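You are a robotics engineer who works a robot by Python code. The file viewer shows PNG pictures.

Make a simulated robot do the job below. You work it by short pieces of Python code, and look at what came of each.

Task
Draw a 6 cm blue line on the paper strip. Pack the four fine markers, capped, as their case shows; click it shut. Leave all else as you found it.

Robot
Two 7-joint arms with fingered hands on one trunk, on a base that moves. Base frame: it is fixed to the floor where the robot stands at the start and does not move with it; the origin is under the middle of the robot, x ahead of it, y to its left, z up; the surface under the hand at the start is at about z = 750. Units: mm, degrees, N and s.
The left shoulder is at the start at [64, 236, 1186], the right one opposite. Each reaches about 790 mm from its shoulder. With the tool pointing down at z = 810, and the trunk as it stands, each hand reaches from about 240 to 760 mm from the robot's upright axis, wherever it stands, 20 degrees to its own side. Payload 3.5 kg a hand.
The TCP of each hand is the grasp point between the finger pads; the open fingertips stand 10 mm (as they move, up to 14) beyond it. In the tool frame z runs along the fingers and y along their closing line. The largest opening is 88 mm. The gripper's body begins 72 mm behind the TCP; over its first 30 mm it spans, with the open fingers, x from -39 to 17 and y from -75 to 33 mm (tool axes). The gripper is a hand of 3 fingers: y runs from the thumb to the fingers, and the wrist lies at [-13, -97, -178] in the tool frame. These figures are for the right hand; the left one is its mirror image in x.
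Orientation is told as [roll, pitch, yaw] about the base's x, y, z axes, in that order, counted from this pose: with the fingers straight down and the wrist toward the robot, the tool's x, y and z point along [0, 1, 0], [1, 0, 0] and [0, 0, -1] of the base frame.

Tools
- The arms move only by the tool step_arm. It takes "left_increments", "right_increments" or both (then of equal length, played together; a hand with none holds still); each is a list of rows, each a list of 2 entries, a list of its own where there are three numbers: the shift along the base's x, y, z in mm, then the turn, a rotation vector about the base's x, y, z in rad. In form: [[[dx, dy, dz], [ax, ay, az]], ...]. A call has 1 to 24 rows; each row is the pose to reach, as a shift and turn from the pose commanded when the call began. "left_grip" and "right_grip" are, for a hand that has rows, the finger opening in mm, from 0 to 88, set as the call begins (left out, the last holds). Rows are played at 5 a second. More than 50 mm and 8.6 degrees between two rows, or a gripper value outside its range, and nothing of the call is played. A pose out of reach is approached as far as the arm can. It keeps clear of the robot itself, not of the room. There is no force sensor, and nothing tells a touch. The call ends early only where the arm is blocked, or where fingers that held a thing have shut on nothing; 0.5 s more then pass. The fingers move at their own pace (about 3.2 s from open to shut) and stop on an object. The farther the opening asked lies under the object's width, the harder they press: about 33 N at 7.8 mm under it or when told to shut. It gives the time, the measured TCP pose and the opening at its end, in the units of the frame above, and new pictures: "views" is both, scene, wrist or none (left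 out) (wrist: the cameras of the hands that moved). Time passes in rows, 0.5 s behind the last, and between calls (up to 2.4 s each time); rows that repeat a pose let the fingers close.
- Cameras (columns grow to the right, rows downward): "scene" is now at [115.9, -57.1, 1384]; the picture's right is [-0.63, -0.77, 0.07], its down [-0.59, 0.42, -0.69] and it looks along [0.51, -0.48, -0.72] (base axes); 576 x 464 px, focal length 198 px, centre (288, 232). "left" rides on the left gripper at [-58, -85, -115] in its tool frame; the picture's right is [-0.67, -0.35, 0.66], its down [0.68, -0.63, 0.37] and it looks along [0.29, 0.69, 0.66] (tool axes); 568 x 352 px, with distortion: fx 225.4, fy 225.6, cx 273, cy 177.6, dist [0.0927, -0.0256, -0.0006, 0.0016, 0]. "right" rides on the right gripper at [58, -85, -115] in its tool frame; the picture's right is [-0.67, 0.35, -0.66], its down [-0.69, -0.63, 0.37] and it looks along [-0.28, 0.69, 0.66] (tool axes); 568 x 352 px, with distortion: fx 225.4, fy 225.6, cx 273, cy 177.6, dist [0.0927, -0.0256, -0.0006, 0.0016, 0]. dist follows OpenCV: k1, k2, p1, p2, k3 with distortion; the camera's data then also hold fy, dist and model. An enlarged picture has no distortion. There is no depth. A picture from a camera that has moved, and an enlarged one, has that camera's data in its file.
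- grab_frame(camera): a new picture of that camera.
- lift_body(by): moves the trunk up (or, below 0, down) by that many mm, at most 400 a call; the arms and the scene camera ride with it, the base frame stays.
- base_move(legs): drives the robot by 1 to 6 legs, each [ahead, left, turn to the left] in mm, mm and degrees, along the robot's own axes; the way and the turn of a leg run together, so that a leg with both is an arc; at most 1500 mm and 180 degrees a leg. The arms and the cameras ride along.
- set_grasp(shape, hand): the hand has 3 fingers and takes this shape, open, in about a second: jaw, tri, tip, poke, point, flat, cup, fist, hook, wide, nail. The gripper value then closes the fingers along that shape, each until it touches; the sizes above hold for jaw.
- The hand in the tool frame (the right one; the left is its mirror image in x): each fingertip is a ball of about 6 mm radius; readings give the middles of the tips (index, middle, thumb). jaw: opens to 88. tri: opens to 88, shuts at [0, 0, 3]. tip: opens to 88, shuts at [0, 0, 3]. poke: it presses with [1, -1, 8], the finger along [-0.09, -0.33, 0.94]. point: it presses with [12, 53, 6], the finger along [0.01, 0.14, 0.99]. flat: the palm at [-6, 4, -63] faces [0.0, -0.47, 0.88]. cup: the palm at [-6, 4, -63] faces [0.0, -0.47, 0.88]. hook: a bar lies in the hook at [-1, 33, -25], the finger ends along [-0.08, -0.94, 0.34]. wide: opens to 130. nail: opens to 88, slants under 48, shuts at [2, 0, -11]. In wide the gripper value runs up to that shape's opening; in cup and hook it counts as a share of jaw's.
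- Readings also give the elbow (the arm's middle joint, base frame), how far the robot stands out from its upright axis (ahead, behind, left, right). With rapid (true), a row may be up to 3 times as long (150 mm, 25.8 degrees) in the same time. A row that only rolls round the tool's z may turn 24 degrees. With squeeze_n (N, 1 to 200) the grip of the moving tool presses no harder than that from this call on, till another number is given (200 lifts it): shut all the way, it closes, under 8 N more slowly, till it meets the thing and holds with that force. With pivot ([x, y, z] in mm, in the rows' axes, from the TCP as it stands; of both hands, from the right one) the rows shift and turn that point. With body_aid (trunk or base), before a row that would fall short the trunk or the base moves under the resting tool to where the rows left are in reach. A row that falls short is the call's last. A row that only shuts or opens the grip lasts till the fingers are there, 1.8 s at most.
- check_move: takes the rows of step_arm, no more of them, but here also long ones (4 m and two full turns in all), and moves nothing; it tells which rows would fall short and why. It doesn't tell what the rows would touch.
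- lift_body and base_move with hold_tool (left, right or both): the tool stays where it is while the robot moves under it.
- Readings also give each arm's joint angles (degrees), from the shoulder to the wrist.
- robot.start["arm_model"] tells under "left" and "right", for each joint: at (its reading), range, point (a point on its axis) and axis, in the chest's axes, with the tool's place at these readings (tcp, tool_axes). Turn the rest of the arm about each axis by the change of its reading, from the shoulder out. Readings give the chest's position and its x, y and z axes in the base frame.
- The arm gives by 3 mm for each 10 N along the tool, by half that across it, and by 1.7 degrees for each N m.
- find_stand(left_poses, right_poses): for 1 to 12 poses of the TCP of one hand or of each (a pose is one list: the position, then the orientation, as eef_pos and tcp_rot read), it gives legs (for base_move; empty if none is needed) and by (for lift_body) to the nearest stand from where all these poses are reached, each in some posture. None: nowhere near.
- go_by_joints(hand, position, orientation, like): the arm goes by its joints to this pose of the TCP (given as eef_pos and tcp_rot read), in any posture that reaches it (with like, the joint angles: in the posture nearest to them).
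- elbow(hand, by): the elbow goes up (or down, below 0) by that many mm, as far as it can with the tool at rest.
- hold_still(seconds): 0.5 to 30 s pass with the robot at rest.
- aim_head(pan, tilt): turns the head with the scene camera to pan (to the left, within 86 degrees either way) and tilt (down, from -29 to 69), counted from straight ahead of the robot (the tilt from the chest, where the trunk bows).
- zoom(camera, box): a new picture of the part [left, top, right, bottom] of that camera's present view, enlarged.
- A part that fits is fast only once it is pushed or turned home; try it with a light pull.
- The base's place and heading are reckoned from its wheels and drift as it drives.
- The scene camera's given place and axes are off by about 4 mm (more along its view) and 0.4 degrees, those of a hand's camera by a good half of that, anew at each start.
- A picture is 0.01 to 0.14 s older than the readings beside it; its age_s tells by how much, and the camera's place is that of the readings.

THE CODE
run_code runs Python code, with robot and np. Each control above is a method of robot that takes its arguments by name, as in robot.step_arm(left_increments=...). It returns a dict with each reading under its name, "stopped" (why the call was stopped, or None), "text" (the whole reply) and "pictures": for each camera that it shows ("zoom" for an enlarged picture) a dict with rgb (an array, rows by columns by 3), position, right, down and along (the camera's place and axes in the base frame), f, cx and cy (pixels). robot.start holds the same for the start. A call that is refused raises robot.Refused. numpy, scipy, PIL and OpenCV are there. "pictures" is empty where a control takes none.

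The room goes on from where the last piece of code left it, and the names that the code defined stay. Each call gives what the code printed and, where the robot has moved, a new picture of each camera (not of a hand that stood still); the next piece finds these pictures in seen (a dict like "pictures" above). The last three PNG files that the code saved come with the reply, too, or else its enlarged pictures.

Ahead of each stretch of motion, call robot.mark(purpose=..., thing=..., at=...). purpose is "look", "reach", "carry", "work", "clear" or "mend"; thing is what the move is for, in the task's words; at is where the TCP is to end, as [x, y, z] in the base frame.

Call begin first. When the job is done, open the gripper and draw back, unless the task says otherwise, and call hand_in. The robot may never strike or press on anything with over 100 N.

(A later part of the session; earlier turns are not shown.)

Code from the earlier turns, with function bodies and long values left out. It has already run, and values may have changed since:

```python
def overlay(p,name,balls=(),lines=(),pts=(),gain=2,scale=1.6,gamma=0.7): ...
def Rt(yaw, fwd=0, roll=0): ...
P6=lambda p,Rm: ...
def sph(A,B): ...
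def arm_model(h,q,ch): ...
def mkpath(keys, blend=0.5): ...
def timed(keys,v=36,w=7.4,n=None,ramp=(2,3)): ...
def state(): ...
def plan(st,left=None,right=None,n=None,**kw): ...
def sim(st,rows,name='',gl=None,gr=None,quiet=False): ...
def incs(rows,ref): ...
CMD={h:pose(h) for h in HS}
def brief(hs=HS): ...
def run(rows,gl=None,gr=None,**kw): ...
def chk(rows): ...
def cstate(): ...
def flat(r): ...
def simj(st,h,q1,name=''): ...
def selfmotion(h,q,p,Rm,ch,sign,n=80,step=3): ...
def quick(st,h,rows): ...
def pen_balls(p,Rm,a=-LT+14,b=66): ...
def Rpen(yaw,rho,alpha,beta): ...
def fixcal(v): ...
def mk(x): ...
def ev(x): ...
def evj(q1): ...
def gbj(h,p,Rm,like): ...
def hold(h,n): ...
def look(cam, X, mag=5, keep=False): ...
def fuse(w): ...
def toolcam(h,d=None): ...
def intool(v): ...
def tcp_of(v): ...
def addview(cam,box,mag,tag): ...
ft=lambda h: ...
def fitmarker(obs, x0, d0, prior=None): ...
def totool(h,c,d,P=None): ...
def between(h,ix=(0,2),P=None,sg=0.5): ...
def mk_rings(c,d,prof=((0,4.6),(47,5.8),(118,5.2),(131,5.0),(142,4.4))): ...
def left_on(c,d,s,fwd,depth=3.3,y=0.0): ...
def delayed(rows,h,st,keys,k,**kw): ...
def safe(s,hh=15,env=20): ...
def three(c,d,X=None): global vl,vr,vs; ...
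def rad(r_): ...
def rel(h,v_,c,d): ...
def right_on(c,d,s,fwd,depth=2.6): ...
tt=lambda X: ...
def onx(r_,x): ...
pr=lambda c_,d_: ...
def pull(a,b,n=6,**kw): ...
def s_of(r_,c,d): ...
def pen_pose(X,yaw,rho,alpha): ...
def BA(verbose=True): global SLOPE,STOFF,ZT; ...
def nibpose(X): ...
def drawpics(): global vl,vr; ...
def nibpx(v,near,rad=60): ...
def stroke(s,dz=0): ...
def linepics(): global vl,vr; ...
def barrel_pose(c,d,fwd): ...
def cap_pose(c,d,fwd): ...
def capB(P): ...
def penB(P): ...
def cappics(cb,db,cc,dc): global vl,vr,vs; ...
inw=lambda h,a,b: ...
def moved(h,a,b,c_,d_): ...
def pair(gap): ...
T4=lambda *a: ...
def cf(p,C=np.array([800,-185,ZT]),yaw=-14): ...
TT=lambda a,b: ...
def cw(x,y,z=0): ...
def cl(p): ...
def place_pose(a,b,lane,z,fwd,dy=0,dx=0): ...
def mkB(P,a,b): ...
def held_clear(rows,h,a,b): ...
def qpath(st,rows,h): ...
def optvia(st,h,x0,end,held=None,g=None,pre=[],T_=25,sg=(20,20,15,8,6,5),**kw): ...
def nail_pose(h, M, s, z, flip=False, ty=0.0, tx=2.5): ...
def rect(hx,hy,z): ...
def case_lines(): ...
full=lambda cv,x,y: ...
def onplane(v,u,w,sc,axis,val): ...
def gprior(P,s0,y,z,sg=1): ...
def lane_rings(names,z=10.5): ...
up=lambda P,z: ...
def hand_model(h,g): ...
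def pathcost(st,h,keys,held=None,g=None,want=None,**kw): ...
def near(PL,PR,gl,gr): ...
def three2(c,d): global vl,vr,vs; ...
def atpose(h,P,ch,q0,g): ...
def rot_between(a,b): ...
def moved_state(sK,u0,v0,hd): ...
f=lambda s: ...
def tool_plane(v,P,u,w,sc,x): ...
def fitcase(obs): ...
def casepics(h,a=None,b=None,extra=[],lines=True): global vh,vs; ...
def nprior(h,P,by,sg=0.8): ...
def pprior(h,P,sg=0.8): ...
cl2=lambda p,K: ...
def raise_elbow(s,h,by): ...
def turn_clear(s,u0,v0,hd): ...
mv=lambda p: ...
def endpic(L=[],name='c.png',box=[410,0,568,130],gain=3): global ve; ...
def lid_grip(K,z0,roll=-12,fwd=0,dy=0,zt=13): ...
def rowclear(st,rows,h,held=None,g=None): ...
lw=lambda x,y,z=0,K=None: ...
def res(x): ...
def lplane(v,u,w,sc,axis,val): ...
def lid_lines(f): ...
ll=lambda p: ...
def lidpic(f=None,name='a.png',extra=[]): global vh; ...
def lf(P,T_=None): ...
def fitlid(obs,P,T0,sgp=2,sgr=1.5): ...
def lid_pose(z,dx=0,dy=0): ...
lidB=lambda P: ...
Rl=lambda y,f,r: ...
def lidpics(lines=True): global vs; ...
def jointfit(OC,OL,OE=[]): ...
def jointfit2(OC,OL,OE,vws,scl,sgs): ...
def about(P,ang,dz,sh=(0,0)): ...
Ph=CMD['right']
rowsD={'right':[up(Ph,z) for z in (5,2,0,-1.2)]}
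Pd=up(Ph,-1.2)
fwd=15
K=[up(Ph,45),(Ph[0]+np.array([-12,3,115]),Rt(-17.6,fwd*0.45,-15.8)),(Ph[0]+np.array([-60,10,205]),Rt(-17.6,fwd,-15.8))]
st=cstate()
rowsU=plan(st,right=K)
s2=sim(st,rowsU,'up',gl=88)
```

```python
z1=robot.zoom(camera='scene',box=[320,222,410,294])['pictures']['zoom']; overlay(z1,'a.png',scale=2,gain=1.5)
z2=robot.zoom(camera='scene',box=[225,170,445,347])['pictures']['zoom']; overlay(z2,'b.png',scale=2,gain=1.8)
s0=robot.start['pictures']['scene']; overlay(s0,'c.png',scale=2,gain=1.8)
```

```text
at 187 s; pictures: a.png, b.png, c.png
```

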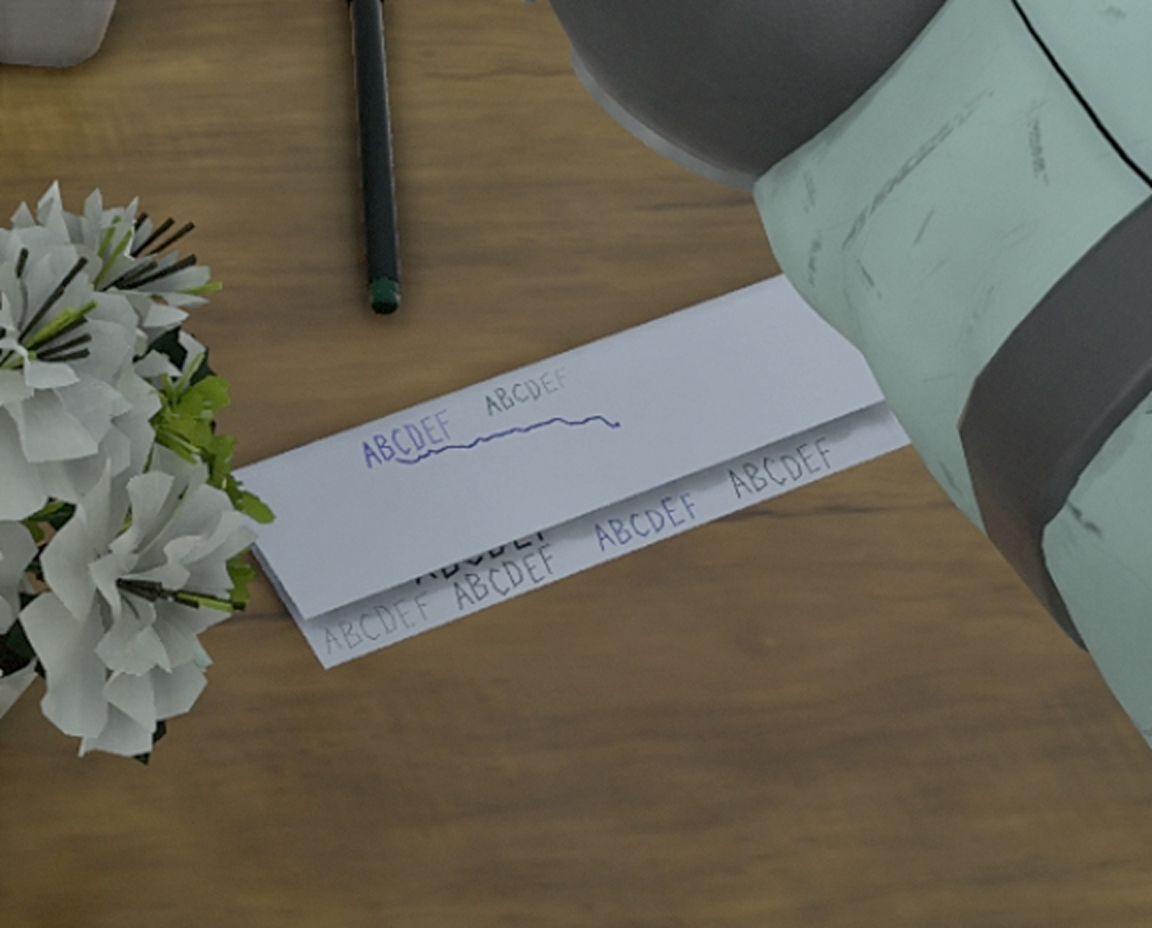

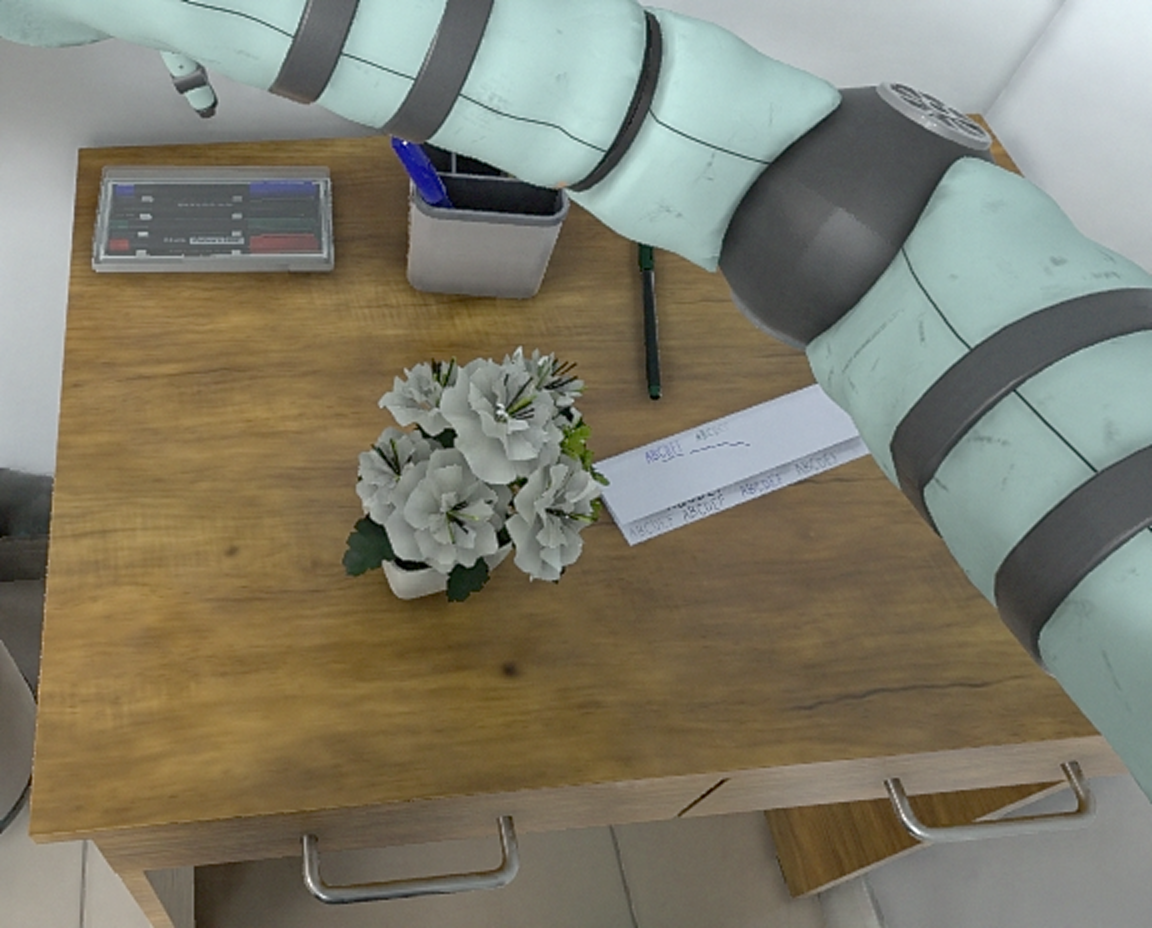

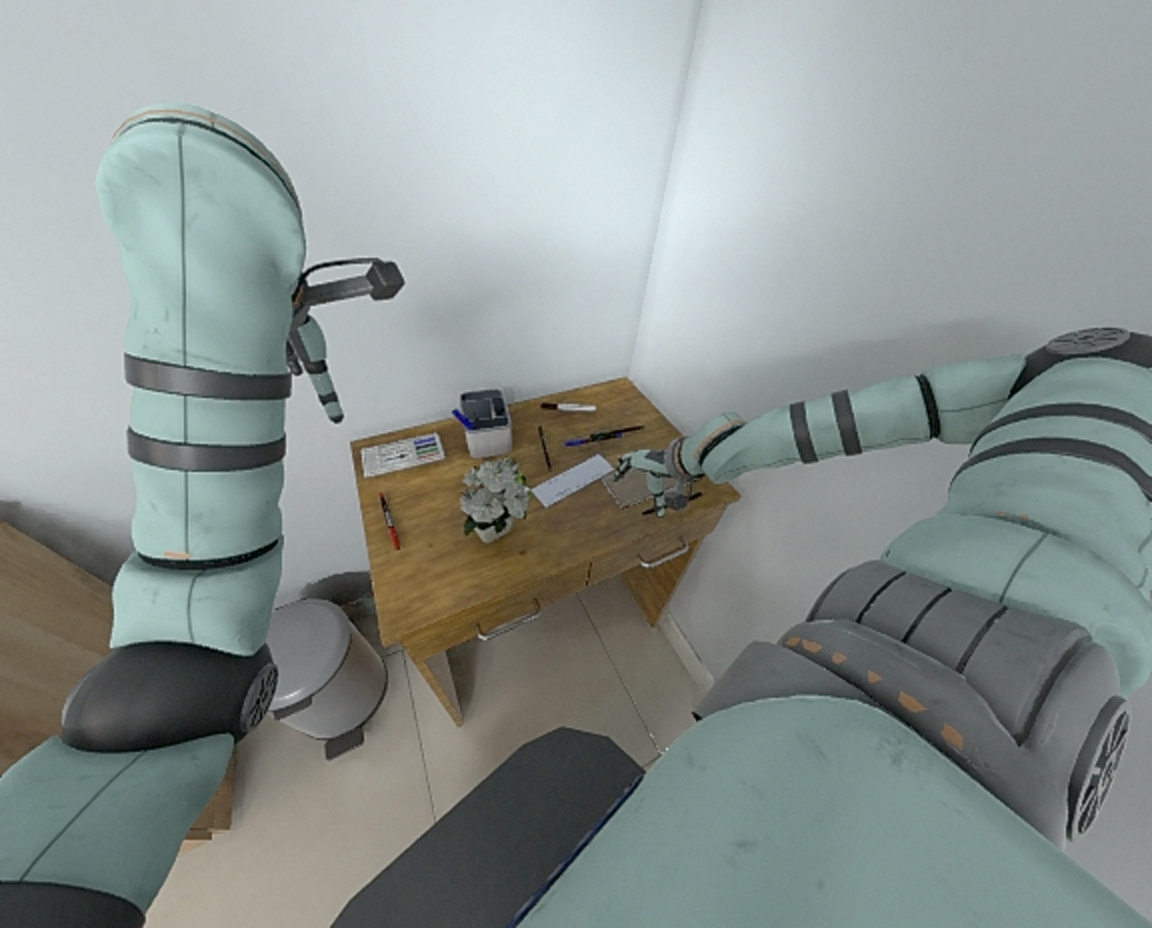

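Request:
hand_in()

```text
Handed in.
```

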